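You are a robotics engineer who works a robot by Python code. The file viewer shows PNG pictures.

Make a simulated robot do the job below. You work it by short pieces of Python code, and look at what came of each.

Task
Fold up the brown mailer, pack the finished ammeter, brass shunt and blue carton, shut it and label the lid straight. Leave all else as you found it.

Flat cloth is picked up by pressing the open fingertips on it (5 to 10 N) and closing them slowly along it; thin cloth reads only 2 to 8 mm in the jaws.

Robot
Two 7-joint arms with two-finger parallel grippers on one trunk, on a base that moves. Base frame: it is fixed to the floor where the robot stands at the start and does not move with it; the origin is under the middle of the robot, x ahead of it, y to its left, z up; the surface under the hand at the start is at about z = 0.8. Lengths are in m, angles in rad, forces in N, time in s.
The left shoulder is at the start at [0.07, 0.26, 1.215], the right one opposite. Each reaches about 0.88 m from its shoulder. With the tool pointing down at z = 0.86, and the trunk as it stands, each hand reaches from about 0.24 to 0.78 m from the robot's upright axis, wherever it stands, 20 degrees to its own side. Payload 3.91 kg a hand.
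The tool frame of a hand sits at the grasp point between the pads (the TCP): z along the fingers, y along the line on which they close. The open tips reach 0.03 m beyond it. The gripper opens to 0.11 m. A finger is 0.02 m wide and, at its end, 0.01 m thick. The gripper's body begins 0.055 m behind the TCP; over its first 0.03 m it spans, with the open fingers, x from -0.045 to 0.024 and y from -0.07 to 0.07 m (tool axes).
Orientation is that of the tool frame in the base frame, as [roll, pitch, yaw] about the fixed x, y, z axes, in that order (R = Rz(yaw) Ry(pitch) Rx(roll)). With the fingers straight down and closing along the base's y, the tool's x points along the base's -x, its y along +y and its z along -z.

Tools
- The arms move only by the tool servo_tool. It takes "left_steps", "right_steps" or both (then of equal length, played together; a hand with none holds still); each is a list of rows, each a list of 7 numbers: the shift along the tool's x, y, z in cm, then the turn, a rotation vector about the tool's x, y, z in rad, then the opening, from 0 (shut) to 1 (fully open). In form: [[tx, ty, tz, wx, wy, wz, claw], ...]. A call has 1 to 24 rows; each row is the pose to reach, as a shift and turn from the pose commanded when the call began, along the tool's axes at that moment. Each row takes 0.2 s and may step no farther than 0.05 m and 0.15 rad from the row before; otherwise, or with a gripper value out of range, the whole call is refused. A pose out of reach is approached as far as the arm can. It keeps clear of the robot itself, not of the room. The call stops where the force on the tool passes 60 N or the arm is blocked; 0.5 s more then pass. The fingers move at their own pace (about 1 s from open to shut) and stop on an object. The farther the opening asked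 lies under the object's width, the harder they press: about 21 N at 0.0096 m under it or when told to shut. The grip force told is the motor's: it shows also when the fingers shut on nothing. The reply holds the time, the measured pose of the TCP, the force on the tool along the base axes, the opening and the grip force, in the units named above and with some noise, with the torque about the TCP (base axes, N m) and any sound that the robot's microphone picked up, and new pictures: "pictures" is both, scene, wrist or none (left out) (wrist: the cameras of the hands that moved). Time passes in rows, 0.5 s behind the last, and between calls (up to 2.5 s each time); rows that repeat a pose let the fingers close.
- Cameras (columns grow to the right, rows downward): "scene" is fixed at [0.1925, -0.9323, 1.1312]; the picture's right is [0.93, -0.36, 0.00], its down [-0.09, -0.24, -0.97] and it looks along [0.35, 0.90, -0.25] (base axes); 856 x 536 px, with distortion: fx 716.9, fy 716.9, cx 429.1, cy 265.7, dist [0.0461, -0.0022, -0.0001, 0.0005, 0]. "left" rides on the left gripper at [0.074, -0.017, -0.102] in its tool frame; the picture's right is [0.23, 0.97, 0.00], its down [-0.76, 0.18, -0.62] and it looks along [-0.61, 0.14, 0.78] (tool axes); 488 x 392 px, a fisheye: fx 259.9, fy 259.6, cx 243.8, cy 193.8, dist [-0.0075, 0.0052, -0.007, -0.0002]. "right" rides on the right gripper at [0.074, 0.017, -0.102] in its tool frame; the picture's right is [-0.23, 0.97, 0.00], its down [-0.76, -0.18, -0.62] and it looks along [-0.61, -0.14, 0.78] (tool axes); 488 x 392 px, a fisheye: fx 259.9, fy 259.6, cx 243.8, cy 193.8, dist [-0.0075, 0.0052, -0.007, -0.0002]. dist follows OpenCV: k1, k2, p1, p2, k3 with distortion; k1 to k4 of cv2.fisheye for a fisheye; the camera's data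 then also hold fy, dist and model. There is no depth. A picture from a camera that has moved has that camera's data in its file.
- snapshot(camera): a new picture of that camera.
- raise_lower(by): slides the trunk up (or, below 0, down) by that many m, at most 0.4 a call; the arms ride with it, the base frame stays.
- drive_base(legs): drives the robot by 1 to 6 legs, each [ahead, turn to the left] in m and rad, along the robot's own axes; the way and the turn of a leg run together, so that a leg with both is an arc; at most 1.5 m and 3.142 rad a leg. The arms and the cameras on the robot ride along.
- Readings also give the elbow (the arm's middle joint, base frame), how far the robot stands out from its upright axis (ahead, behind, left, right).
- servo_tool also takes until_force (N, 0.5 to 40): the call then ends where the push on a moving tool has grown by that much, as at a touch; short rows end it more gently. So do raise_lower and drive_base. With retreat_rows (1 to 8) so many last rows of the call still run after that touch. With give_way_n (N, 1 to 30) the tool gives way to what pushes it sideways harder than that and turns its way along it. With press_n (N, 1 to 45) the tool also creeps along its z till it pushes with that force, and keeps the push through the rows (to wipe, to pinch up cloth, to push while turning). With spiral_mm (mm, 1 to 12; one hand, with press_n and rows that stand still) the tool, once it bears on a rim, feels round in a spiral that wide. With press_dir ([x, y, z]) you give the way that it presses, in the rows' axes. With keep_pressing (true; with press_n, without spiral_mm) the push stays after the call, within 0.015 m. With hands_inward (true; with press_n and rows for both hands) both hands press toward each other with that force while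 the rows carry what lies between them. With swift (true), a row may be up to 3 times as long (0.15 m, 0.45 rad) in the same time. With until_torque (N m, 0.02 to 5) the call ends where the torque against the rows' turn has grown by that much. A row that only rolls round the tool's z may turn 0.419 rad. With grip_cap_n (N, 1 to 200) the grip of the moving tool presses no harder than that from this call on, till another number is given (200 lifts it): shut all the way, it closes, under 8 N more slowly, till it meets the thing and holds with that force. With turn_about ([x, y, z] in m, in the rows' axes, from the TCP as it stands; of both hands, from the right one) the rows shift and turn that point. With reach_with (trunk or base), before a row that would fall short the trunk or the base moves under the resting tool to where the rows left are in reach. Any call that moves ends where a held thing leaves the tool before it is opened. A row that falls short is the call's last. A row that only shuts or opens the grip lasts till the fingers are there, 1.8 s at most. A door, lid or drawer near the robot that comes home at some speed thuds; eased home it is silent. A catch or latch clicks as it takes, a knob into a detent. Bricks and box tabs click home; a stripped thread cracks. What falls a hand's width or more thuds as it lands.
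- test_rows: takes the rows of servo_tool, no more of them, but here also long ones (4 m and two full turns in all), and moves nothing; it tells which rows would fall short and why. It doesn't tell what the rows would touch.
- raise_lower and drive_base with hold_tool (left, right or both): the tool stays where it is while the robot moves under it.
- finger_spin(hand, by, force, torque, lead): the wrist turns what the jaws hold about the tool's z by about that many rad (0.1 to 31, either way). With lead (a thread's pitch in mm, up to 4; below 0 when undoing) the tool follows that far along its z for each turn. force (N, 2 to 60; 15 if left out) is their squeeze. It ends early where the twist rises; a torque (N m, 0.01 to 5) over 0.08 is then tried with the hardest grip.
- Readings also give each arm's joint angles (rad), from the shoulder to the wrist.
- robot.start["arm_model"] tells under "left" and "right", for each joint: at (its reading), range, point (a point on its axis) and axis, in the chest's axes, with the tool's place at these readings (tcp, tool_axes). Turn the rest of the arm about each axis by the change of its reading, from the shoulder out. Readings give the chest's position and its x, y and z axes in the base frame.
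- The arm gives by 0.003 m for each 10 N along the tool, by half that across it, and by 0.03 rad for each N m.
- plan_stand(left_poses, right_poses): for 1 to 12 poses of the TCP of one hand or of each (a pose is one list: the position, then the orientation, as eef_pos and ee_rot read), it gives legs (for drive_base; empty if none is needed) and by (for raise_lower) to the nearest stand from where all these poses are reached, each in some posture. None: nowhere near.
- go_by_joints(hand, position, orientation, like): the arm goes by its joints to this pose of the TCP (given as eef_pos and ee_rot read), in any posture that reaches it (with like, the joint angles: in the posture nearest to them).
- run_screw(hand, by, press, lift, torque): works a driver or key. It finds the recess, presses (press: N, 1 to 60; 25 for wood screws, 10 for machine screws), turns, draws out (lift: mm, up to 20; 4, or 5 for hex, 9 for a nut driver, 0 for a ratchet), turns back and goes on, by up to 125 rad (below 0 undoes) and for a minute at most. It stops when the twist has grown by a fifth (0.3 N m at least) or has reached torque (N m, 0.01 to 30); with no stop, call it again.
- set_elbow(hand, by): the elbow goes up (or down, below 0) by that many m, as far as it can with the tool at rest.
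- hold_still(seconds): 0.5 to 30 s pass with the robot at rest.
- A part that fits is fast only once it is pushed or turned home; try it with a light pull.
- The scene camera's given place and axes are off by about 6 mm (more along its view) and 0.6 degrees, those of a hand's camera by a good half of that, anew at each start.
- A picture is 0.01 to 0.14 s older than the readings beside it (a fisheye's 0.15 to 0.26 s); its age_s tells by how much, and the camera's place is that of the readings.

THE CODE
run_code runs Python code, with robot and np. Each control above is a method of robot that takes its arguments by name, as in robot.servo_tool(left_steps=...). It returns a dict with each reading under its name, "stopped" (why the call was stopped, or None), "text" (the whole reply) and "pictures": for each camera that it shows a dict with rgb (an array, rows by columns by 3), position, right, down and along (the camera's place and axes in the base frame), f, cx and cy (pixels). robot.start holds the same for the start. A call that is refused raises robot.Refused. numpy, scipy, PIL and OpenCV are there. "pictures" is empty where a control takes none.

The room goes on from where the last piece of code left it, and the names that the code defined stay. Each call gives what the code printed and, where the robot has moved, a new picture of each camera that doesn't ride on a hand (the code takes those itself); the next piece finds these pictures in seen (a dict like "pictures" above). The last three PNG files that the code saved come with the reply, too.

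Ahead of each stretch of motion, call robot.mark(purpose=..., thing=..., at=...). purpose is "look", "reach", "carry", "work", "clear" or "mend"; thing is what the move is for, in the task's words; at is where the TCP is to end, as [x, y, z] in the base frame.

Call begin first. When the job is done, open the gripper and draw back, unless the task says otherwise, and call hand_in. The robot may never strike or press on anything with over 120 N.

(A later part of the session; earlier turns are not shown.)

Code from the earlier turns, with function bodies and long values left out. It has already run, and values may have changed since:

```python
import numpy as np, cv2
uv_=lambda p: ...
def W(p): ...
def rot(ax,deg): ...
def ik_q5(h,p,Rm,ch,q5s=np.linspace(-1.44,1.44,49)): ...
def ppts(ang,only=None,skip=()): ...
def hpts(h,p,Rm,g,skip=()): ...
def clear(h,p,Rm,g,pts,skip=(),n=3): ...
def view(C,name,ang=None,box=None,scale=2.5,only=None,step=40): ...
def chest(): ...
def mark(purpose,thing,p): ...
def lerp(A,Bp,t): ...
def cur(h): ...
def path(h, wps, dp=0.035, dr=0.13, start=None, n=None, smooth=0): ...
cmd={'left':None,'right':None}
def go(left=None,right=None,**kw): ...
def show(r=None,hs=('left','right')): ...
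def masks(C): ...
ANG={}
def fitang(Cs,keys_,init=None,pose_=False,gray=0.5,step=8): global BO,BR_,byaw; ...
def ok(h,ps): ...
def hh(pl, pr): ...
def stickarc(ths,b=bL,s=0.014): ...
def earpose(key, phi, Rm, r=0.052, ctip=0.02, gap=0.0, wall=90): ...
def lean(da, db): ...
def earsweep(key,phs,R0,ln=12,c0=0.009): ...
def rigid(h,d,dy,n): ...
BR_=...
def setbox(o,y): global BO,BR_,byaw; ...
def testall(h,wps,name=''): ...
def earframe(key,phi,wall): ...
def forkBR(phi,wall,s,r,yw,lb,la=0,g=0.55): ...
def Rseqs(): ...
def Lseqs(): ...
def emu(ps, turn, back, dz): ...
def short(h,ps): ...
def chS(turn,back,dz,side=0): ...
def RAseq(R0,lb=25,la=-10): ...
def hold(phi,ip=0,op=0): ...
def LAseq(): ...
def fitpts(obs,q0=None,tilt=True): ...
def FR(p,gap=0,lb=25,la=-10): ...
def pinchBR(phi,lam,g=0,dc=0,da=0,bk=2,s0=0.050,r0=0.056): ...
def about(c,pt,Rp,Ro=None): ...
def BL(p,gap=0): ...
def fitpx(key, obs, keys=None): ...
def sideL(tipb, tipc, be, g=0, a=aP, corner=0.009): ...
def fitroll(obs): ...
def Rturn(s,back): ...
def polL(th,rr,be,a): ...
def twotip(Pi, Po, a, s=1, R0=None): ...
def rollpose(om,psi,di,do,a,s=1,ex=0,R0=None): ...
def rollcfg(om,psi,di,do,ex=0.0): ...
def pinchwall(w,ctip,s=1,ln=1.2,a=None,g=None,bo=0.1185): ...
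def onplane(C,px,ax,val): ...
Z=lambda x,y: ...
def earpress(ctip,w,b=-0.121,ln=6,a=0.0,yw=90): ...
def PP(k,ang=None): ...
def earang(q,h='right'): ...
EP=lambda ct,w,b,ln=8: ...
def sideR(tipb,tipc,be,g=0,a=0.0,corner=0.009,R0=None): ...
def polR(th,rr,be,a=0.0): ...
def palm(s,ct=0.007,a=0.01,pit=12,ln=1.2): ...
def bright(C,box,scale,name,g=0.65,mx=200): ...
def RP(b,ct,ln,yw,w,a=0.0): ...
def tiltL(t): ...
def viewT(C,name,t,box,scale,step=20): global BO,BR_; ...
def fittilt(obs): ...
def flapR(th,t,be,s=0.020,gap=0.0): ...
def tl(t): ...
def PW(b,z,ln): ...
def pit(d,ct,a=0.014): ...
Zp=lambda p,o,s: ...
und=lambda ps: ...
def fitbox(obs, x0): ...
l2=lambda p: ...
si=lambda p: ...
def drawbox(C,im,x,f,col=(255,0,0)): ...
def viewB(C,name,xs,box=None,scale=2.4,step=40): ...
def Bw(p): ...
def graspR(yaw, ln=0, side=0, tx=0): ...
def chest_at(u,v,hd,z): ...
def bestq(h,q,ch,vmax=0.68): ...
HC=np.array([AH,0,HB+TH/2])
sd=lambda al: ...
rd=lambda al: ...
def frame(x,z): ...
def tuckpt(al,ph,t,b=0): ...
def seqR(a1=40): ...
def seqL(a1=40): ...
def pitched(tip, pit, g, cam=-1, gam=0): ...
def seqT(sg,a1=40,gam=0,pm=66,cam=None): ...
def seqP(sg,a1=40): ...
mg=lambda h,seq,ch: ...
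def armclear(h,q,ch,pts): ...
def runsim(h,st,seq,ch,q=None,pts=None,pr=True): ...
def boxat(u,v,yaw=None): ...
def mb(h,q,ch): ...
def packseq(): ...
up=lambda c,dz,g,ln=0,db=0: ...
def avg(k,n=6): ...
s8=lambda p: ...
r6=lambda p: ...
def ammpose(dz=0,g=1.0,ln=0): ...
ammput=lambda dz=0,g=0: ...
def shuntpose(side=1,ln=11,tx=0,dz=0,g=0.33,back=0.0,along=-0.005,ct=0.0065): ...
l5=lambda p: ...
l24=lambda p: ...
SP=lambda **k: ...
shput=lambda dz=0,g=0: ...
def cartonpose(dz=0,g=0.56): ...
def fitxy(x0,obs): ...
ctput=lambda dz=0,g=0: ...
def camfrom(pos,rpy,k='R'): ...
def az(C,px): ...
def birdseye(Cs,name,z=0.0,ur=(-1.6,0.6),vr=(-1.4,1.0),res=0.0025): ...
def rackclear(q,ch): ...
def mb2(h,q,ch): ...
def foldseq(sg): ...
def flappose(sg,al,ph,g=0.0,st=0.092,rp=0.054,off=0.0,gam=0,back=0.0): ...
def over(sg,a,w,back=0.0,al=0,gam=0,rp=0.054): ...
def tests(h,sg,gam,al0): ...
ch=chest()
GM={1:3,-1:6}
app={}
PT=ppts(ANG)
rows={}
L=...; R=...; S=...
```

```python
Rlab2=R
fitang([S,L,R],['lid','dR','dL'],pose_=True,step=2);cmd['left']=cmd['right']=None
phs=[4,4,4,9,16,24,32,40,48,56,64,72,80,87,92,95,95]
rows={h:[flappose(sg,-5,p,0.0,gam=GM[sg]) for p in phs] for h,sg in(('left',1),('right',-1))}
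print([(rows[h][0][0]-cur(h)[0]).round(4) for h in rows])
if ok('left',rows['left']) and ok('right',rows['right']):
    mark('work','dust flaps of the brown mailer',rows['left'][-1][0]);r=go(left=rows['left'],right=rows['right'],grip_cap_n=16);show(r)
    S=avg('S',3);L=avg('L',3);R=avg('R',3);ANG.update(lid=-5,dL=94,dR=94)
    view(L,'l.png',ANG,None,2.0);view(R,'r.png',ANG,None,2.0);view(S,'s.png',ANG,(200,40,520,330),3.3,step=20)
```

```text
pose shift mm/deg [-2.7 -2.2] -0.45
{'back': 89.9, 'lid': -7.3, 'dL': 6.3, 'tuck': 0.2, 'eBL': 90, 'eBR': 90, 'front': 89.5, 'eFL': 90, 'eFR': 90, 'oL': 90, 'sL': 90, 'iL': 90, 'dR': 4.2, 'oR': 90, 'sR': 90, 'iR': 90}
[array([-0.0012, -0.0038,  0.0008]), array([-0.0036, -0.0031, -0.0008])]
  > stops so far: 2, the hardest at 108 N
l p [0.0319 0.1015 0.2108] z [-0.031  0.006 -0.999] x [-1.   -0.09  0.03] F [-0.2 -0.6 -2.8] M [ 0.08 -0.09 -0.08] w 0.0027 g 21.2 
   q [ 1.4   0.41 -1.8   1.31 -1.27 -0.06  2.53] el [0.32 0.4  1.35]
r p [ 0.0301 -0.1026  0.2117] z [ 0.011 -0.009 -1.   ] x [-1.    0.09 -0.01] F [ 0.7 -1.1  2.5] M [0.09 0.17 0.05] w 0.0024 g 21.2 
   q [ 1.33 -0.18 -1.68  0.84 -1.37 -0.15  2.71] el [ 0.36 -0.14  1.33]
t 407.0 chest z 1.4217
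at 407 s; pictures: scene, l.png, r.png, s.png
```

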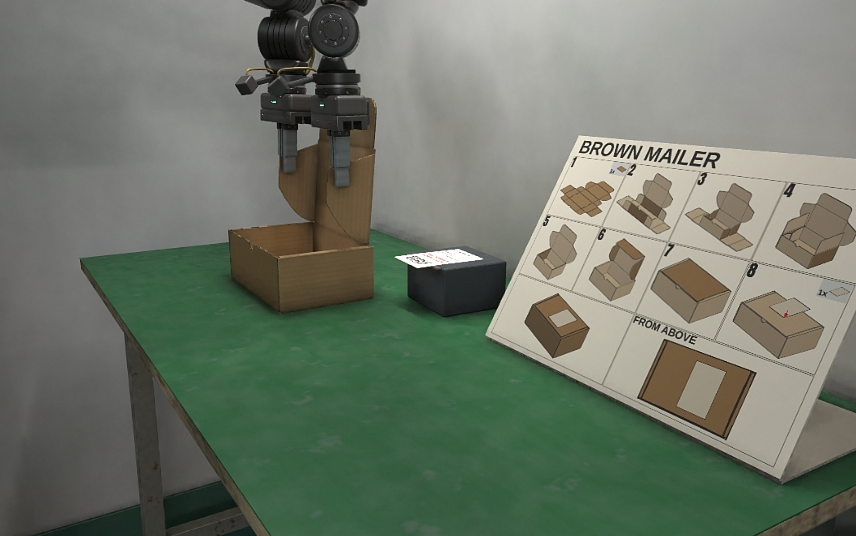

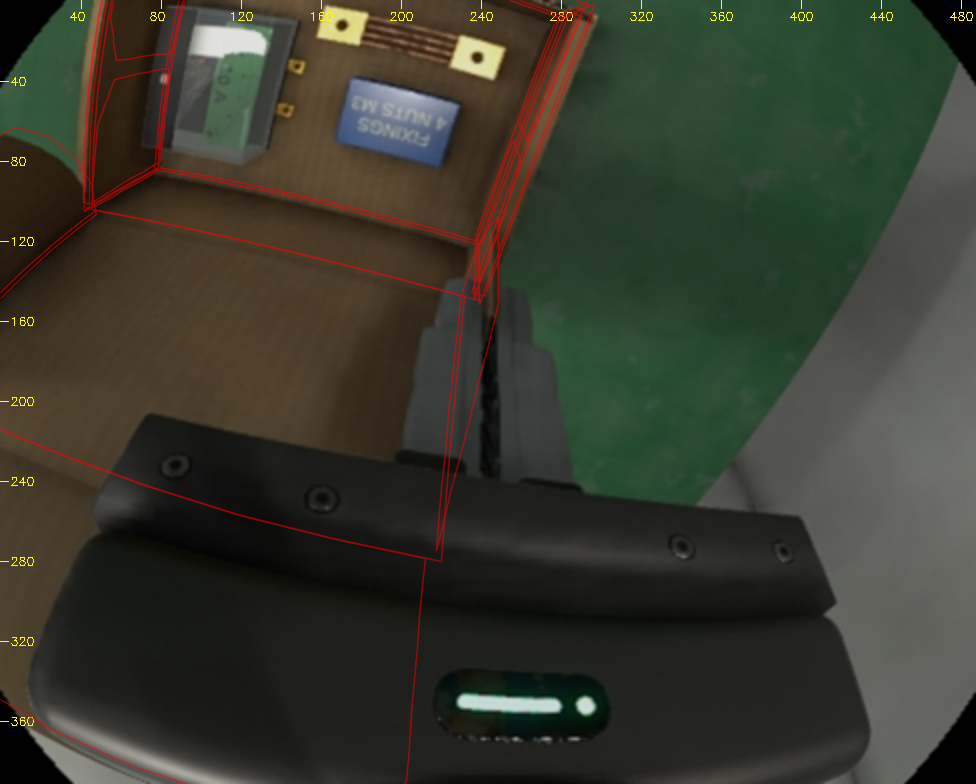

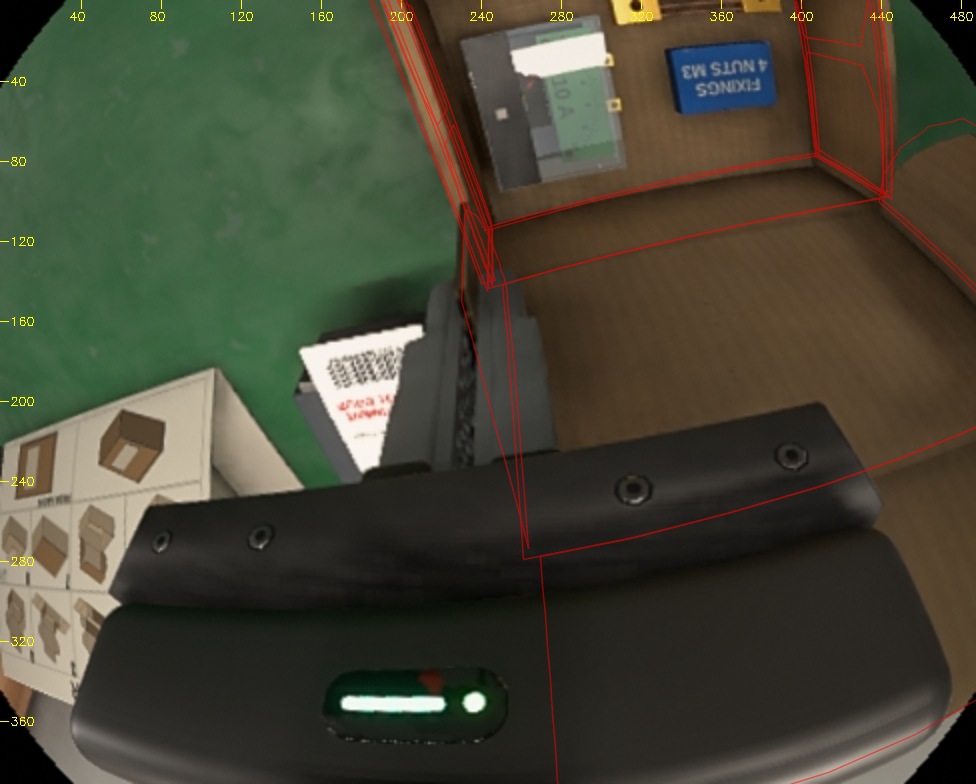

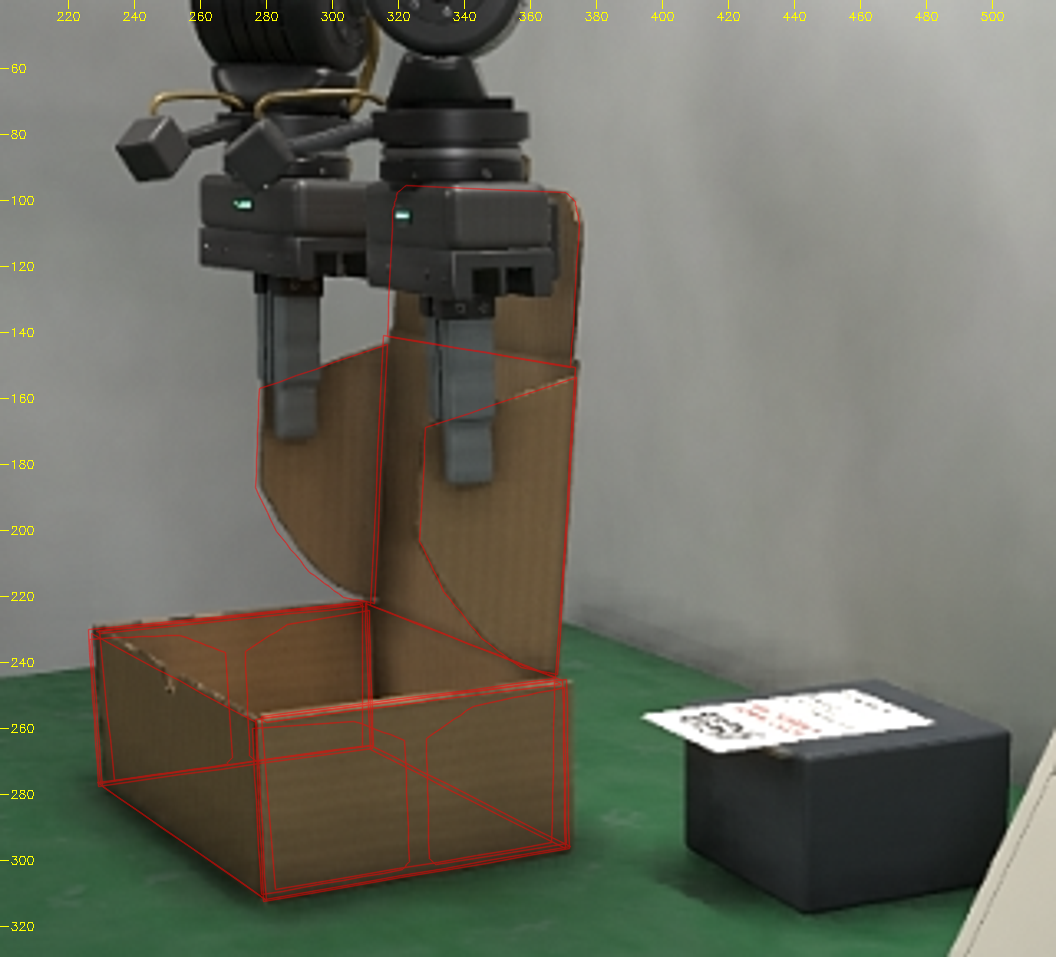

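```python
fitang([S,L,R],['lid'],pose_=True,step=2)
cl,cr=cur('left'),cur('right')
def swing(c,da): return about(c,HC,rot('b',-da))
das=[1.5,4,7,10,13,16,19.5,23,27,31,35,39,42.5,45,45]
pl=[swing(cl,x) for x in das];pr=[swing(cr,x) for x in das]
print(pl[-1][0],pr[-1][0],pl[-1][1][:,2])
if ok('left',pl) and ok('right',pr):
    mark('work','lid of the brown mailer',pl[-1][0]);r=go(left=pl,right=pr,until_force=14);show(r)
    S=avg('S',3);L=avg('L',3);R=avg('R',3);ANG.update(lid=39,dL=94,dR=94)
    fitang([S],['lid','tuck'],step=2)
    view(L,'l.png',ANG,None,2.0);view(R,'r.png',ANG,None,2.0);view(S,'s.png',ANG,(140,40,460,330),3.3,step=20)
```

```text
pose shift mm/deg [2.7 1.7] -1.28
{'back': 89.9, 'lid': -4.8, 'dL': 94, 'tuck': 0.2, 'eBL': 90, 'eBR': 90, 'front': 89.5, 'eFL': 90, 'eFR': 90, 'oL': 90, 'sL': 90, 'iL': 90, 'dR': 94, 'oR': 90, 'sR': 90, 'iR': 90}
[-0.04718943  0.10153468  0.13875352] [-0.04520543 -0.10374346  0.14098926] [ 0.68236402  0.00407281 -0.7310012 ]
  > stops so far: 2, the hardest at 108 N
l p [-0.0476  0.101   0.1388] z [ 0.684  0.005 -0.73 ] x [-0.73 -0.1  -0.68] F [ 0.8 -1.8 -1.2] M [ 0.14 -0.33 -0.04] w 0.0027 g 21.5 
   q [ 1.13  0.68 -2.19  1.91  0.12 -1.11  1.99] el [0.24 0.49 1.27]
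r p [-0.0453 -0.1025  0.1423] z [ 0.72  -0.009 -0.694] x [-0.69  0.07 -0.72] F [-0.7  0.3  5.4] M [ 0.05 -0.03  0.13] w 0.0024 g 21.8 
   q [ 0.9  -0.04 -1.67  1.45 -1.15 -1.45  2.92] el [ 0.31 -0.2   1.18]
t 412.2 chest z 1.4193
{'back': 89.9, 'lid': 40.1, 'dL': 94, 'eBL': 90, 'eBR': 90, 'front': 89.5, 'eFL': 90, 'eFR': 90, 'oL': 90, 'sL': 90, 'iL': 90, 'dR': 94, 'oR': 90, 'sR': 90, 'iR': 90}
at 412 s; pictures: scene, l.png, r.png, s.png
```

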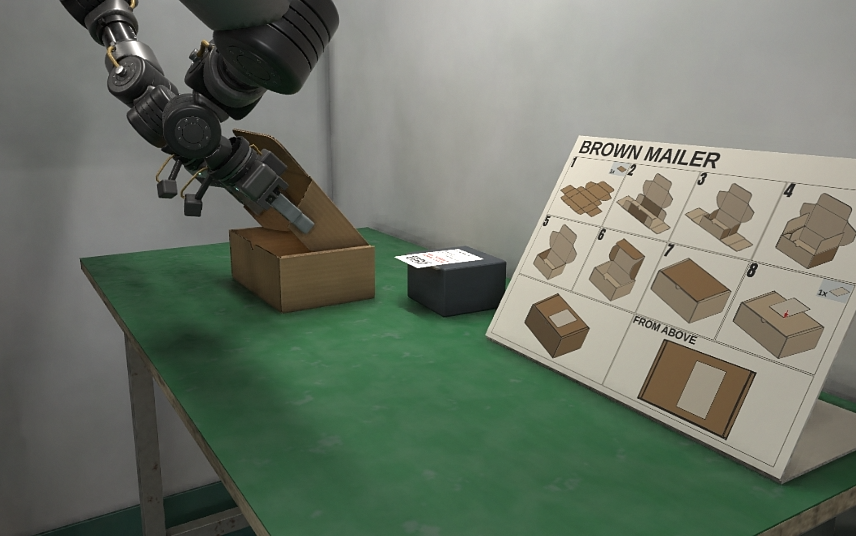

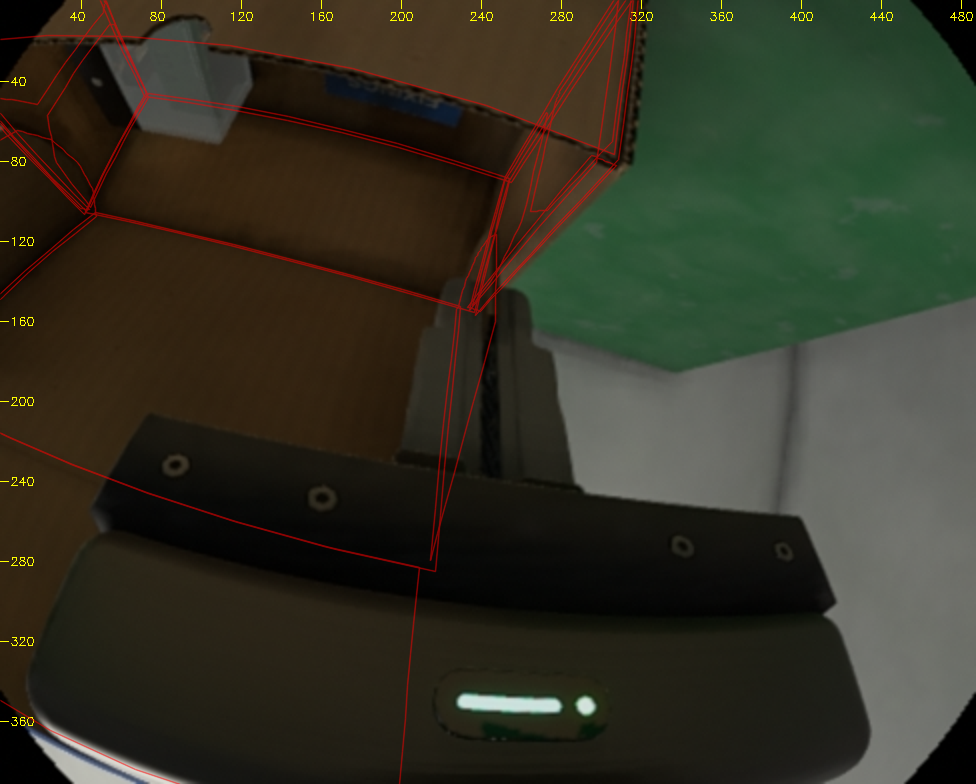

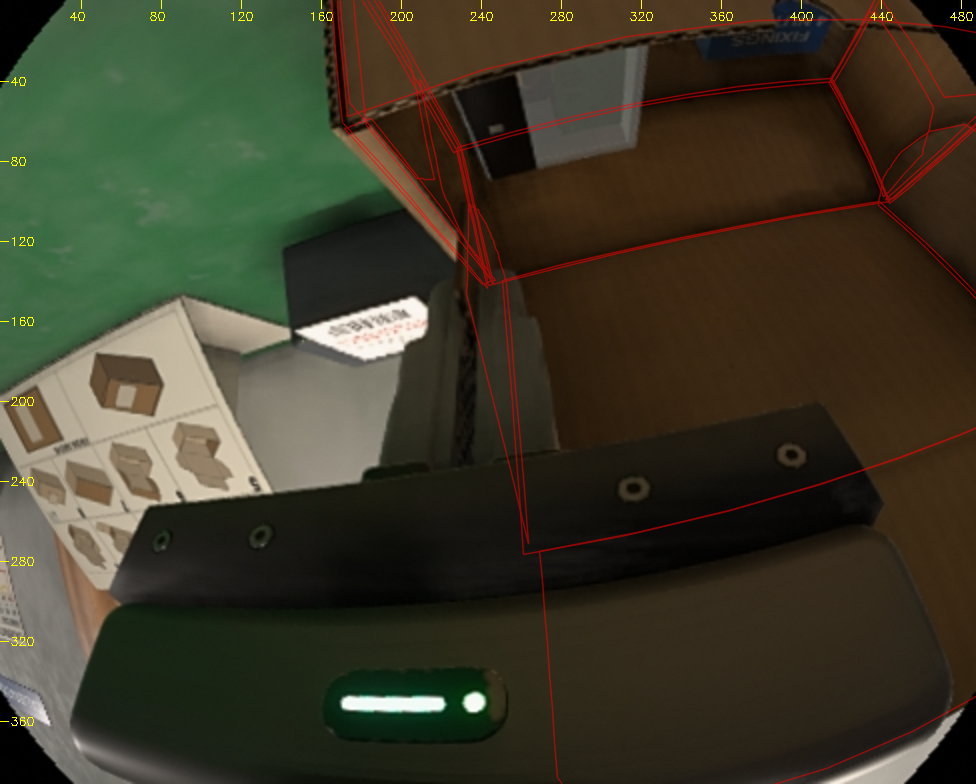

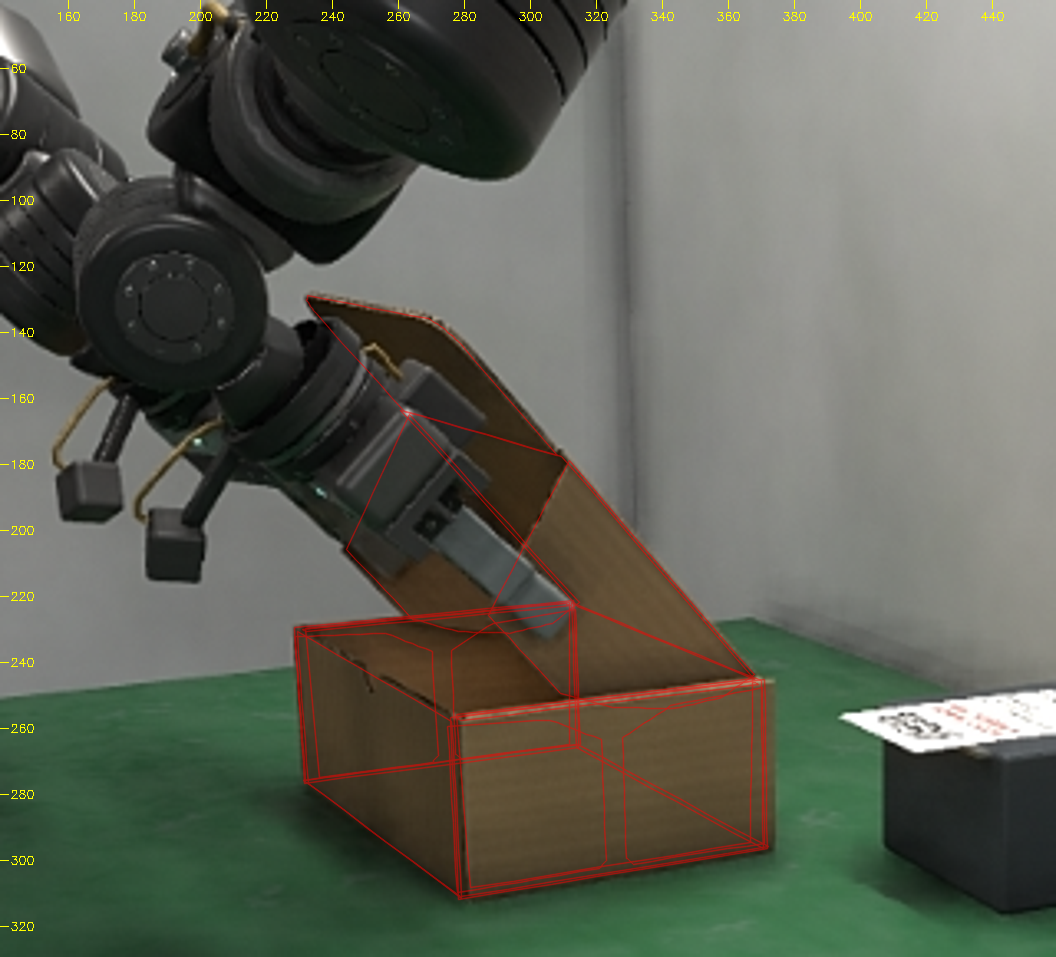

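```python
fitang([S,L,R],['lid'],pose_=True,step=1.5)
ch=chest()
def tpose(al,ph,gam,t=0.058,b=-0.06,g=0.0,back=0.0,off=0.0):
    q=pitched(tuckpt(al,ph,t,b)+off*rd(al+ph),al+ph,g,-1,gam);return (q[0]-back*q[1][:,2],q[1],g)
for gam,b_ in((25,-0.06),(40,-0.07),(55,-0.075)):
    print('gam',gam)
    for al,ph in((40,0),(38,25),(37,45),(37,60),(37,75),(37,90)):
        q=tpose(al,ph,gam,b=b_);A={**ANG,'lid':al,'tuck':ph,'dL':90.5,'dR':90.5}
        print('  ',al,ph,mb('right',q,ch),clear('right',*q,ppts(A,skip=['tuck']),n=1),round(hpts('right',*q)[:,2].min(),3),hh(cur('left'),q)[0])
    testall('right',[flappose(-1,40,95,0.2,gam=6,back=0.07)]+[tpose(40,0,gam,b=-0.125,t=0.07)]+[tpose(37,p,gam,b=b_) for p in(0,15,30,45,60,75,90)])
```

```text
pose shift mm/deg [ 1.5 -1. ] 0.12
{'back': 89.9, 'lid': 40.5, 'dL': 94, 'eBL': 90, 'eBR': 90, 'front': 89.5, 'eFL': 90, 'eFR': 90, 'oL': 90, 'sL': 90, 'iL': 90, 'dR': 94, 'oR': 90, 'sR': 90, 'iR': 90}
gam 25
   40 0 0.56 [(0.0524, 'tip+', 'lid')] 0.231 0.0895
   38 25 0.31 [(0.0525, 'tip+', 'lid')] 0.194 0.0861
   37 45 0.4 [(0.0526, 'tip+', 'lid')] 0.149 0.0847
   37 60 0.39 [(0.0526, 'tip+', 'dR')] 0.108 0.084
   37 75 0.31 [(0.0217, 'body', 'oR')] 0.043 0.084
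   37 90 -1 [(-0.0068, 'body', 'front')] -0.023 0.0853
 right hand would fall short: row 7, 8, 9 (row 7: joint 3, 6 at its end (1 is at the shoulder); short by 0.007 m and 0.087 rad; the last pose is in reach with the trunk moved by -0.1 m; with reach_with the robot looks for a place from which the rows are in reac
gam 40
   40 0 0.52 [(0.0502, 'tip+', 'lid')] 0.229 0.1005
   38 25 0.57 [(0.0503, 'tip+', 'lid')] 0.186 0.0974
   37 45 0.7 [(0.0504, 'tip+', 'lid')] 0.147 0.0959
   37 60 0.64 [(0.0457, 'tip+', 'dR')] 0.11 0.0951
   37 75 0.55 [(0.021, 'body', 'oR')] 0.053 0.0951
   37 90 0.4 [(-0.0045, 'body', 'oR')] -0.007 0.0962
 right hand would fall short: row 2, 3, 4, 5, 7, 8, 9 (row 2: joint 3 at its end (1 is at the shoulder); short by 0.033 m and 0.628 rad; another posture of the arm reaches the last pose; with reach_with the robot looks for a place from which the rows are in rea
gam 55
   40 0 0.6 [(0.0484, 'tip+', 'lid')] 0.209 0.1072
   38 25 0.64 [(0.0486, 'tip+', 'lid')] 0.177 0.1042
   37 45 0.79 [(0.0487, 'tip+', 'lid')] 0.144 0.1027
   37 60 0.8 [(0.0423, 'tip+', 'dR')] 0.112 0.1017
   37 75 0.71 [(0.0252, 'body', 'oR')] 0.069 0.1018
   37 90 0.6 [(0.0102, 'fin+', 'dR')] 0.019 0.1027
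 right hand would fall short: row 2, 3, 4, 5, 6, 7, 8, 9 (row 2: joint 3, 7 at its end (1 is at the shoulder); short by 0.045 m and 0.908 rad; another posture of the arm reaches the last pose; with reach_with the robot looks for a place from which the rows are
at 412 s; pictures: scene
```

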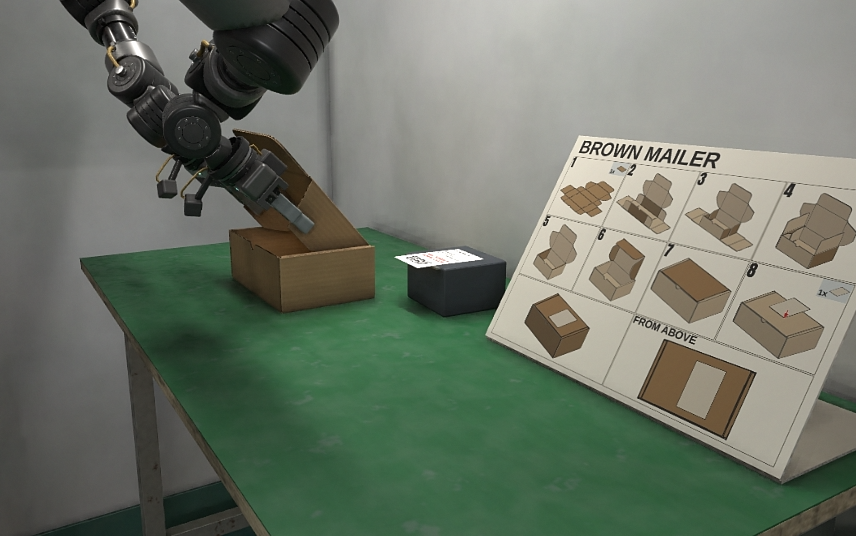

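```python
def bq(h,q,ch):
    o=[x for x in ik_q5(h,W(q[0]),BR_@q[1],ch,np.linspace(-1.44,1.44,61)) if x[2][2]>0.93 and x[0][1]<1.8 and x[0][2]<-0.3]
    b_=max(o,key=lambda x:x[1]);return b_[0].round(2),uv_(b_[2]).round(2)
for gam,b_ in((25,-0.06),(40,-0.07)):
    print('gam',gam)
    for al,ph in((40,0),(37,45),(37,70)): print('   best',bq('right',tpose(al,ph,gam,b=b_),ch))
    c=cur('right');w0=(c[0]-0.05*c[1][:,2],c[1],0.2)
    e=tpose(40,0,gam,b=-0.125,t=0.07,g=0.2)
    mid=lerp(w0,e,0.4);mid=(mid[0]+[-0.01,-0.04,-0.01],mid[1],0.2)
    sq=[w0,mid,e]+[tpose(37,p,gam,b=b_) for p in(0,15,30,45,60,70)]
    runsim('right',c,sq,ch);testall('right',sq)
```

```text
gam 25
   best (array([ 0.67,  0.17, -1.12,  1.96, -0.91, -1.32,  0.54]), array([ 0.26, -0.28,  1.13]))
   best (array([ 0.17,  0.11, -1.36,  1.68,  0.96, -0.3 , -1.43]), array([ 0.09, -0.27,  1.05]))
   best (array([ 0.15, -0.01, -1.35,  1.14,  1.06,  0.36, -1.27]), array([ 0.08, -0.23,  1.05]))
   0 e0.000 m0.11 [ 0.62 -0.01 -1.25  1.62 -1.32 -1.77  2.68] elv-0.20 None None
   1 e0.000 m0.08 [ 0.74  0.21 -1.41  1.95 -1.39 -1.64  2.26] elv-0.22 None None
   2 e0.000 m0.07 [ 1.49  0.17 -2.11  2.14 -0.75 -1.12  1.53] elv-0.27 None None
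   3 e0.000 m0.41 [ 1.49  0.03 -2.04  1.95 -0.81 -0.95  1.59] elv-0.22 None None
   4 e0.000 m0.34 [ 1.4  -0.06 -2.14  1.96 -0.86 -1.33  1.61] elv-0.19 None None
   5 e0.000 m0.24 [ 1.3  -0.16 -2.29  1.87 -0.85 -1.65  1.62] elv-0.15 None None
   6 e0.000 m0.11 [ 1.18 -0.26 -2.45  1.69 -0.88 -1.9   1.67] elv-0.12 None None
   7 e0.012 m0.02 [ 1.04 -0.34 -2.55  1.4  -0.97 -1.99  1.77] elv-0.10 None None
   8 e0.025 m0.02 [ 0.89 -0.38 -2.55  1.09 -1.15 -1.99  1.94] elv-0.09 None None
 right hand would fall short: row 8, 9 (row 8: joint 3, 6 at its end (1 is at the shoulder); short by 0.007 m and 0.087 rad; another posture of the arm reaches the last pose; with reach_with the robot looks for a place from which the rows are in reach)
gam 40
   best (array([ 0.28,  0.16, -0.67,  1.99, -0.72, -1.  , -0.17]), array([ 0.15, -0.29,  1.06]))
   best (array([ 0.31,  0.32, -1.45,  1.76,  0.72, -0.28, -1.16]), array([ 0.14, -0.34,  1.07]))
   best (array([ 0.24,  0.2 , -1.41,  1.33,  0.82,  0.33, -1.28]), array([ 0.11, -0.3 ,  1.05]))
   0 e0.000 m0.11 [ 0.62 -0.01 -1.25  1.62 -1.32 -1.77  2.68] elv-0.20 None None
   1 e0.000 m0.09 [ 1.07  0.13 -1.91  1.96 -1.38 -1.56  2.81] elv-0.23 None None
   2 e0.057 m0.02 [ 1.59 -0.35 -2.55  2.25 -1.45 -1.58  2.98] elv-0.09 None None
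   3 e0.055 m0.02 [ 1.59 -0.38 -2.55  2.16 -1.45 -1.48  2.98] elv-0.08 None None
   4 e0.042 m0.02 [ 1.51 -0.38 -2.55  2.03 -1.45 -1.57  2.84] elv-0.08 None None
   5 e0.024 m0.02 [ 1.35 -0.34 -2.55  1.86 -1.45 -1.75  2.55] elv-0.08 None None
   6 e0.009 m0.02 [ 1.18 -0.28 -2.55  1.66 -1.45 -1.99  2.31] elv-0.11 None None
   7 e0.016 m0.02 [ 1.07 -0.31 -2.55  1.44 -1.36 -1.99  2.17] elv-0.11 None None
   8 e0.022 m0.02 [ 0.98 -0.34 -2.55  1.24 -1.36 -1.99  2.16] elv-0.10 None None
 right hand would fall short: row 3, 4, 5, 6, 8, 9 (row 3: joint 3, 7 at its end (1 is at the shoulder); short by 0.045 m and 0.698 rad; another posture of the arm reaches the last pose; with reach_with the robot looks for a place from which the rows are in rea
at 412 s; pictures: scene
```

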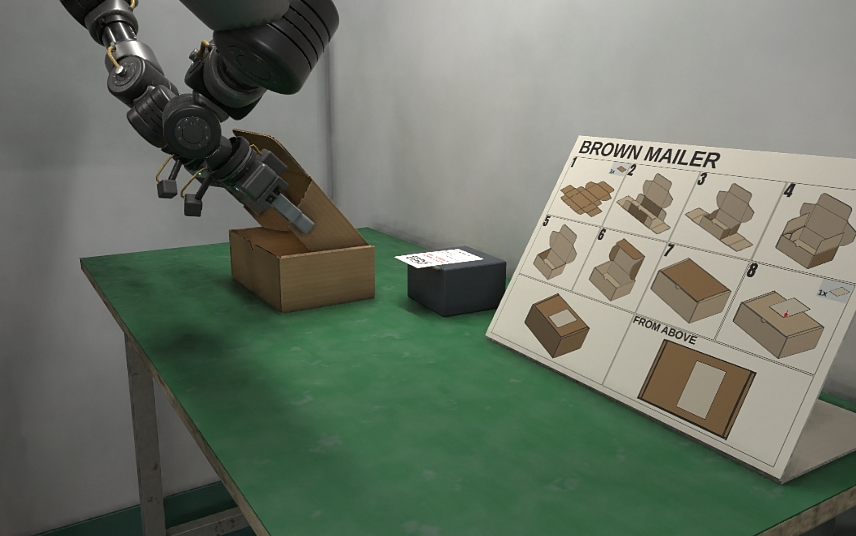

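```python
def manifold(h,q,ch,every=3):
    o=ik_q5(h,W(q[0]),BR_@q[1],ch,np.linspace(-1.46,1.46,147));cp,cR=ch
    Sh=cp+cR@np.array([.07,.26*(1 if h=='left' else -1),0]);Wr=W(q[0]-0.19*q[1][:,2]);n=(Wr-Sh)/np.linalg.norm(Wr-Sh);dn=np.array([0,0,-1.])+n*n[2];dn/=np.linalg.norm(dn);sdv=np.cross(n,dn)*(1 if h=='right' else -1)
    rows=sorted([(np.degrees(np.arctan2((x[2]-Sh)@sdv,(x[2]-Sh)@dn)),x) for x in o if x[0][1]<1.8],key=lambda t:t[0])
    lastp=-999
    for ps_,x in rows:
        if ps_-lastp>every: print('   sw %.0f'%ps_,x[0].round(2),'m%.2f'%x[1],uv_(x[2]).round(2));lastp=ps_
for gam in(25,35):
    print(gam);manifold('right',tpose(40,0,gam,b=-0.125,t=0.07),ch,7)
```

```text
25
   sw -149 [ 1.78 -0.15 -2.55  2.15 -0.4  -1.08  1.81] m0.02 [ 0.38 -0.16  1.47]
   sw -142 [ 1.73 -0.07 -2.46  2.15 -0.48 -1.09  1.75] m0.11 [ 0.39 -0.19  1.45]
   sw -135 [ 1.67  0.01 -2.36  2.15 -0.56 -1.09  1.68] m0.20 [ 0.39 -0.22  1.43]
   sw -128 [ 1.6   0.08 -2.26  2.15 -0.64 -1.1   1.62] m0.30 [ 0.39 -0.24  1.41]
   sw -120 [ 1.52  0.15 -2.15  2.14 -0.72 -1.11  1.56] m0.37 [ 0.39 -0.26  1.38]
   sw -113 [ 1.44  0.2  -2.04  2.14 -0.8  -1.13  1.49] m0.37 [ 0.39 -0.29  1.36]
   sw -106 [ 1.35  0.25 -1.91  2.14 -0.88 -1.14  1.42] m0.37 [ 0.38 -0.3   1.33]
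   sw -98 [ 1.25  0.29 -1.78  2.14 -0.96 -1.16  1.35] m0.38 [ 0.37 -0.32  1.3 ]
   sw -90 [ 1.14  0.32 -1.64  2.13 -1.04 -1.17  1.28] m0.38 [ 0.36 -0.33  1.26]
   sw -82 [ 1.03  0.33 -1.5   2.13 -1.12 -1.19  1.21] m0.35 [ 0.34 -0.33  1.23]
   sw -74 [ 0.92  0.33 -1.35  2.13 -1.2  -1.21  1.13] m0.27 [ 0.32 -0.33  1.2 ]
   sw -65 [ 0.81  0.31 -1.2   2.12 -1.28 -1.23  1.05] m0.19 [ 0.3  -0.33  1.17]
   sw -57 [ 0.7   0.28 -1.05  2.12 -1.36 -1.26  0.96] m0.11 [ 0.27 -0.32  1.14]
   sw -49 [ 0.61  0.24 -0.93  2.12 -1.42 -1.28  0.89] m0.05 [ 0.25 -0.31  1.13]
   sw -10 [ 0.24 -0.05 -0.38  2.11 -1.46 -1.4   0.25] m0.01 [ 0.13 -0.23  1.06]
   sw -3 [ 0.15 -0.03 -0.88  2.13  1.06 -1.4  -1.88] m0.37 [ 0.09 -0.22  1.05]
35
   sw -129 [ 1.6   0.18 -2.56  2.15  0.32 -1.    0.85] m0.01 [ 0.39 -0.29  1.41]
   sw -121 [ 1.54  0.26 -2.43  2.15  0.22 -1.    0.8 ] m0.13 [ 0.39 -0.31  1.38]
   sw -113 [ 1.46  0.34 -2.3   2.15  0.12 -1.    0.74] m0.26 [ 0.38 -0.34  1.36]
   sw -106 [ 1.37  0.4  -2.16  2.15  0.02 -0.99  0.68] m0.37 [ 0.37 -0.36  1.33]
   sw -98 [ 1.26  0.46 -2.01  2.15 -0.08 -0.99  0.62] m0.37 [ 0.36 -0.38  1.3 ]
   sw -91 [ 1.15  0.5  -1.85  2.15 -0.18 -1.    0.57] m0.37 [ 0.34 -0.39  1.27]
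   sw -83 [ 1.03  0.52 -1.69  2.15 -0.28 -1.    0.51] m0.37 [ 0.32 -0.4   1.24]
   sw -76 [ 0.91  0.53 -1.52  2.15 -0.38 -1.01  0.45] m0.37 [ 0.3  -0.41  1.21]
   sw -68 [ 0.79  0.52 -1.35  2.14 -0.48 -1.01  0.39] m0.37 [ 0.27 -0.4   1.18]
   sw -60 [ 0.67  0.49 -1.19  2.14 -0.58 -1.02  0.34] m0.37 [ 0.25 -0.4   1.15]
   sw -53 [ 0.56  0.45 -1.03  2.14 -0.68 -1.03  0.28] m0.37 [ 0.23 -0.39  1.13]
   sw -45 [ 0.46  0.39 -0.88  2.14 -0.78 -1.05  0.22] m0.38 [ 0.2  -0.37  1.11]
   sw -37 [ 0.37  0.32 -0.74  2.13 -0.88 -1.06  0.16] m0.38 [ 0.18 -0.35  1.09]
   sw -29 [ 0.3   0.25 -0.6   2.13 -0.98 -1.08  0.11] m0.38 [ 0.15 -0.33  1.07]
   sw -22 [ 0.24  0.16 -0.48  2.13 -1.08 -1.1   0.05] m0.39 [ 0.13 -0.3   1.06]
   sw -14 [ 0.19  0.07 -0.36  2.12 -1.18 -1.12 -0.  ] m0.29 [ 0.12 -0.27  1.05]
   sw -6 [ 0.15 -0.02 -0.25  2.12 -1.28 -1.14 -0.05] m0.19 [ 0.1  -0.24  1.05]
   sw 2 [ 0.12 -0.12 -0.14  2.11 -1.38 -1.16 -0.1 ] m0.09 [ 0.09 -0.21  1.05]
at 412 s; pictures: none, as the robot has not moved
```

```python
A40={**ANG,'lid':40.5,'tuck':0,'dL':92,'dR':91};P40=ppts(A40)
c=cur('right');w0=(c[0]-0.045*c[1][:,2],c[1],0.2)
def plan(gam,pit1,g1):
    e1=pitched(tuckpt(40.5,0,0.05,-0.15)+0.012*rd(40),pit1,0.24,-1,g1)
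    mid=lerp(w0,e1,0.45);mid=(mid[0]+[-0.012,-0.018,-0.004],mid[1],0.2)
    e2=tpose(40.5,0,gam,b=-0.125,t=0.078,g=0.24);e3=tpose(40.5,0,gam,b=-0.07,t=0.058,g=0.2)
    return [mid,e1,e2,e3]
for gam,pit1,g1 in((38,36,12),(38,40,5),(45,34,15)):
    sq=[w0]+plan(gam,pit1,g1);print(gam,pit1,g1)
    q=runsim('right',c,sq,ch,None,P40);fold=[tpose(38,p,gam,b=-0.07) for p in(15,30,45,60,72)]
    runsim('right',sq[-1],fold,ch,q);testall('right',sq+fold)
```

```text
38 36 12
   0 e0.000 m0.10 [ 0.65 -0.01 -1.29  1.6  -1.32 -1.74  2.72] elv-0.20 (0.04, 'wr2') (-0.0018, 'tip-', 'dR')
   1 e0.000 m0.08 [ 0.53  0.14 -1.09  1.91 -1.39 -1.68  1.84] elv-0.22 (0.064, 'wr2') (0.0195, 'tip+', 'dR')
   2 e0.000 m0.07 [ 0.16 -0.18 -0.3   2.05 -1.36 -1.69  0.02] elv-0.18 (0.095, 'wr2') (0.0368, 'tip-', 'tuck')
   3 e0.000 m0.03 [ 0.12 -0.1  -0.13  2.13 -1.41 -1.09 -0.07] elv-0.13 (0.12, 'wr2') (0.0233, 'tip-', 'tuck')
   4 e0.000 m0.19 [ 0.03 -0.21 -0.25  1.99 -0.85 -1.15 -0.65] elv-0.17 (0.088, 'wr2') (0.009, 'fin-', 'tuck')
   0 e0.000 m0.25 [-0.08 -0.11 -0.45  2.   -0.29 -0.92 -1.16] elv-0.19 None None
   1 e0.000 m0.30 [-0.18 -0.08 -0.51  1.93 -0.12 -0.55 -1.46] elv-0.21 None None
   2 e0.000 m0.34 [-0.21 -0.04 -0.54  1.77 -0.08 -0.15 -1.63] elv-0.23 None None
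   3 e0.000 m0.37 [-0.16 -0.01 -0.56  1.56 -0.07  0.25 -1.77] elv-0.24 None None
   4 e0.000 m0.39 [-0.08 -0.01 -0.6   1.34 -0.07  0.57 -1.87] elv-0.24 None None
 right hand would fall short: row 4 (row 4: the arm would meet the robot's body; short by 0.015 m and 0.262 rad; another posture of the arm reaches the last pose; with reach_with the robot looks for a place from which the rows are in reach)
38 40 5
   0 e0.000 m0.10 [ 0.65 -0.01 -1.29  1.6  -1.32 -1.74  2.72] elv-0.20 (0.04, 'wr2') (-0.0018, 'tip-', 'dR')
   1 e0.000 m0.09 [ 0.46  0.09 -1.    1.87 -1.38 -1.79  1.73] elv-0.22 (0.064, 'wr2') (0.0194, 'tip+', 'dR')
   2 e0.000 m0.08 [ 0.24 -0.09 -0.52  2.01 -1.37 -1.82  0.27] elv-0.20 (0.092, 'wr2') (0.0366, 'tip-', 'tuck')
   3 e0.000 m0.09 [ 0.28  0.27 -0.6   2.15 -0.95 -1.01  0.08] elv-0.22 (0.114, 'wr2') (0.023, 'tip-', 'tuck')
   4 e0.000 m0.41 [ 0.26  0.14 -0.66  2.   -0.67 -1.06 -0.24] elv-0.29 (0.088, 'wr2') (0.009, 'fin-', 'tuck')
   0 e0.000 m0.50 [ 0.15  0.18 -0.85  2.01 -0.01 -0.9  -0.87] elv-0.30 None None
   1 e0.000 m0.53 [ 0.05  0.19 -0.94  1.92  0.28 -0.56 -1.24] elv-0.30 None None
   2 e0.000 m0.59 [ 0.01  0.19 -0.99  1.77  0.37 -0.17 -1.4 ] elv-0.31 None None
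   3 e0.000 m0.57 [ 0.03  0.17 -1.02  1.54  0.43  0.21 -1.49] elv-0.30 None None
   4 e0.000 m0.52 [ 0.06  0.12 -1.03  1.31  0.47  0.53 -1.53] elv-0.28 None None
 every row is in reach
45 34 15
   0 e0.000 m0.10 [ 0.65 -0.01 -1.29  1.6  -1.32 -1.74  2.72] elv-0.20 (0.04, 'wr2') (-0.0018, 'tip-', 'dR')
   1 e0.000 m0.08 [ 0.58  0.17 -1.14  1.92 -1.39 -1.63  1.91] elv-0.22 (0.065, 'wr2') (0.0195, 'tip+', 'dR')
   2 e0.000 m0.06 [ 0.11 -0.27 -0.15  2.06 -1.34 -1.65 -0.17] elv-0.15 (0.097, 'wr2') (0.0369, 'tip-', 'tuck')
   3 e0.005 m0.02 [ 0.12 -0.03 -0.11  2.09 -1.37 -0.9  -0.12] elv-0.12 (0.122, 'wr2') (0.0239, 'tip-', 'tuck')
   4 e0.000 m0.17 [ 0.08 -0.18 -0.16  1.95 -1.1  -0.99 -0.47] elv-0.19 (0.086, 'wr2') (0.009, 'fin-', 'tuck')
   0 e0.000 m0.21 [-0.08 -0.19 -0.21  1.96 -0.73 -0.84 -0.99] elv-0.19 None None
   1 e0.000 m0.21 [-0.2  -0.18 -0.24  1.9  -0.54 -0.53 -1.4 ] elv-0.19 None None
   2 e0.000 m0.23 [-0.23 -0.15 -0.25  1.75 -0.49 -0.18 -1.66] elv-0.19 None None
   3 e0.000 m0.26 [-0.18 -0.11 -0.28  1.55 -0.49  0.18 -1.89] elv-0.21 None None
   4 e0.000 m0.31 [-0.09 -0.07 -0.33  1.33 -0.51  0.47 -2.06] elv-0.22 None None
 right hand would fall short: row 4, 5, 6, 7 (row 4: the arm would meet the robot's body; short by 0.018 m and 0.419 rad; another posture of the arm reaches the last pose; with reach_with the robot looks for a place from which the rows are in reach)
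at 412 s; pictures: scene
```

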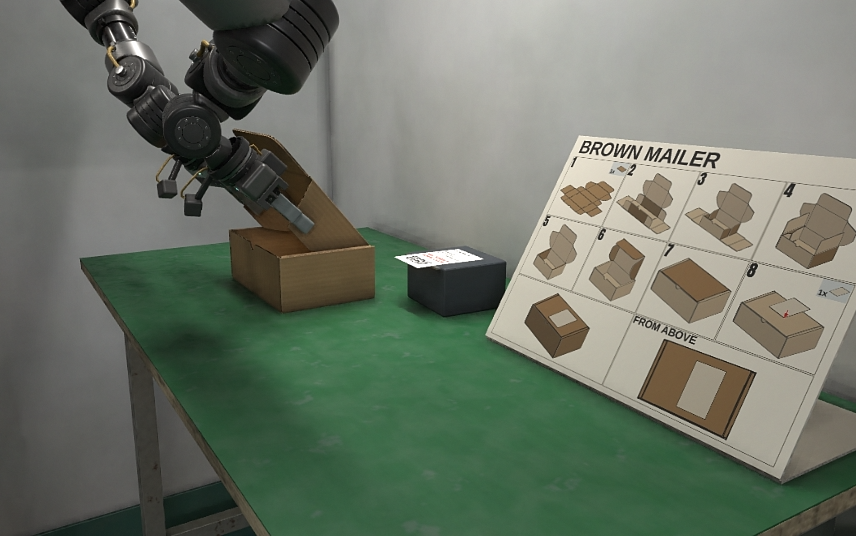

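```python
GT=38
sq=plan(GT,40,5)
ps=[(c[0],c[1],0.14),(c[0]-0.012*c[1][:,2],c[1],0.2),(c[0]-0.032*c[1][:,2],c[1],0.2)]
ps+=path('right',[w0]+sq[:3],start=ps[-1],dp=0.025,dr=0.135)
print(len(ps),[clear('right',*q,P40,n=1)[0][0] for q in ps],min(hh(cur('left'),q)[0] for q in ps))
print(short('right',ps),short('right',ps+[sq[3]]+[tpose(38,p,GT,b=-0.07) for p in(30,72)][:24-len(ps)-1]))
if ok('right',ps):
    mark('reach','tuck flap of the brown mailer',sq[3][0]);r=go(right=ps+[ps[-1]],grip_cap_n=200);show(r)
    S=avg('S',3);L=avg('L',3);R=avg('R',3);ANG.update(dR=91)
    fitang([S],['lid','tuck'],step=2)
    view(R,'r.png',ANG,None,2.0);view(S,'s.png',ANG,(140,40,460,330),3.3,step=20)
```

```text
20 [0.0022, 0.0055, 0.0068, 0.0186, 0.0214, 0.0259, 0.0317, 0.0382, 0.0454, 0.048, 0.045, 0.042, 0.0396, 0.0379, 0.0369, 0.0349, 0.0293, 0.0245, 0.0228, 0.0241] 0.0599
ok ok
  > stops so far: 2, the hardest at 108 N
l p [-0.0488  0.1036  0.1397] z [ 0.68   0.002 -0.733] x [-0.73 -0.11 -0.68] F [ 0.1 -0.3  2.3] M [0.13 0.01 0.01] w 0.0024 g 20.9 
   q [ 1.13  0.69 -2.18  1.92  0.1  -1.11  2.  ] el [0.23 0.49 1.27]
r p [-0.0853 -0.1427  0.2724] z [ 0.514  0.61  -0.603] x [ 0.4  -0.79 -0.46] F [0.5 0.  0.3] M [-0.01  0.01  0.  ] w 0.0262 g 0.1 
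   q [ 0.27  0.25 -0.58  2.15 -0.97 -1.03  0.08] el [ 0.15 -0.33  1.07]
t 417.4 chest z 1.4193
{'back': 89.9, 'lid': 41.1, 'dL': 94, 'tuck': -1.9, 'eBL': 90, 'eBR': 90, 'front': 89.5, 'eFL': 90, 'eFR': 90, 'oL': 90, 'sL': 90, 'iL': 90, 'dR': 91, 'oR': 90, 'sR': 90, 'iR': 90}
at 417 s; pictures: scene, r.png, s.png
```

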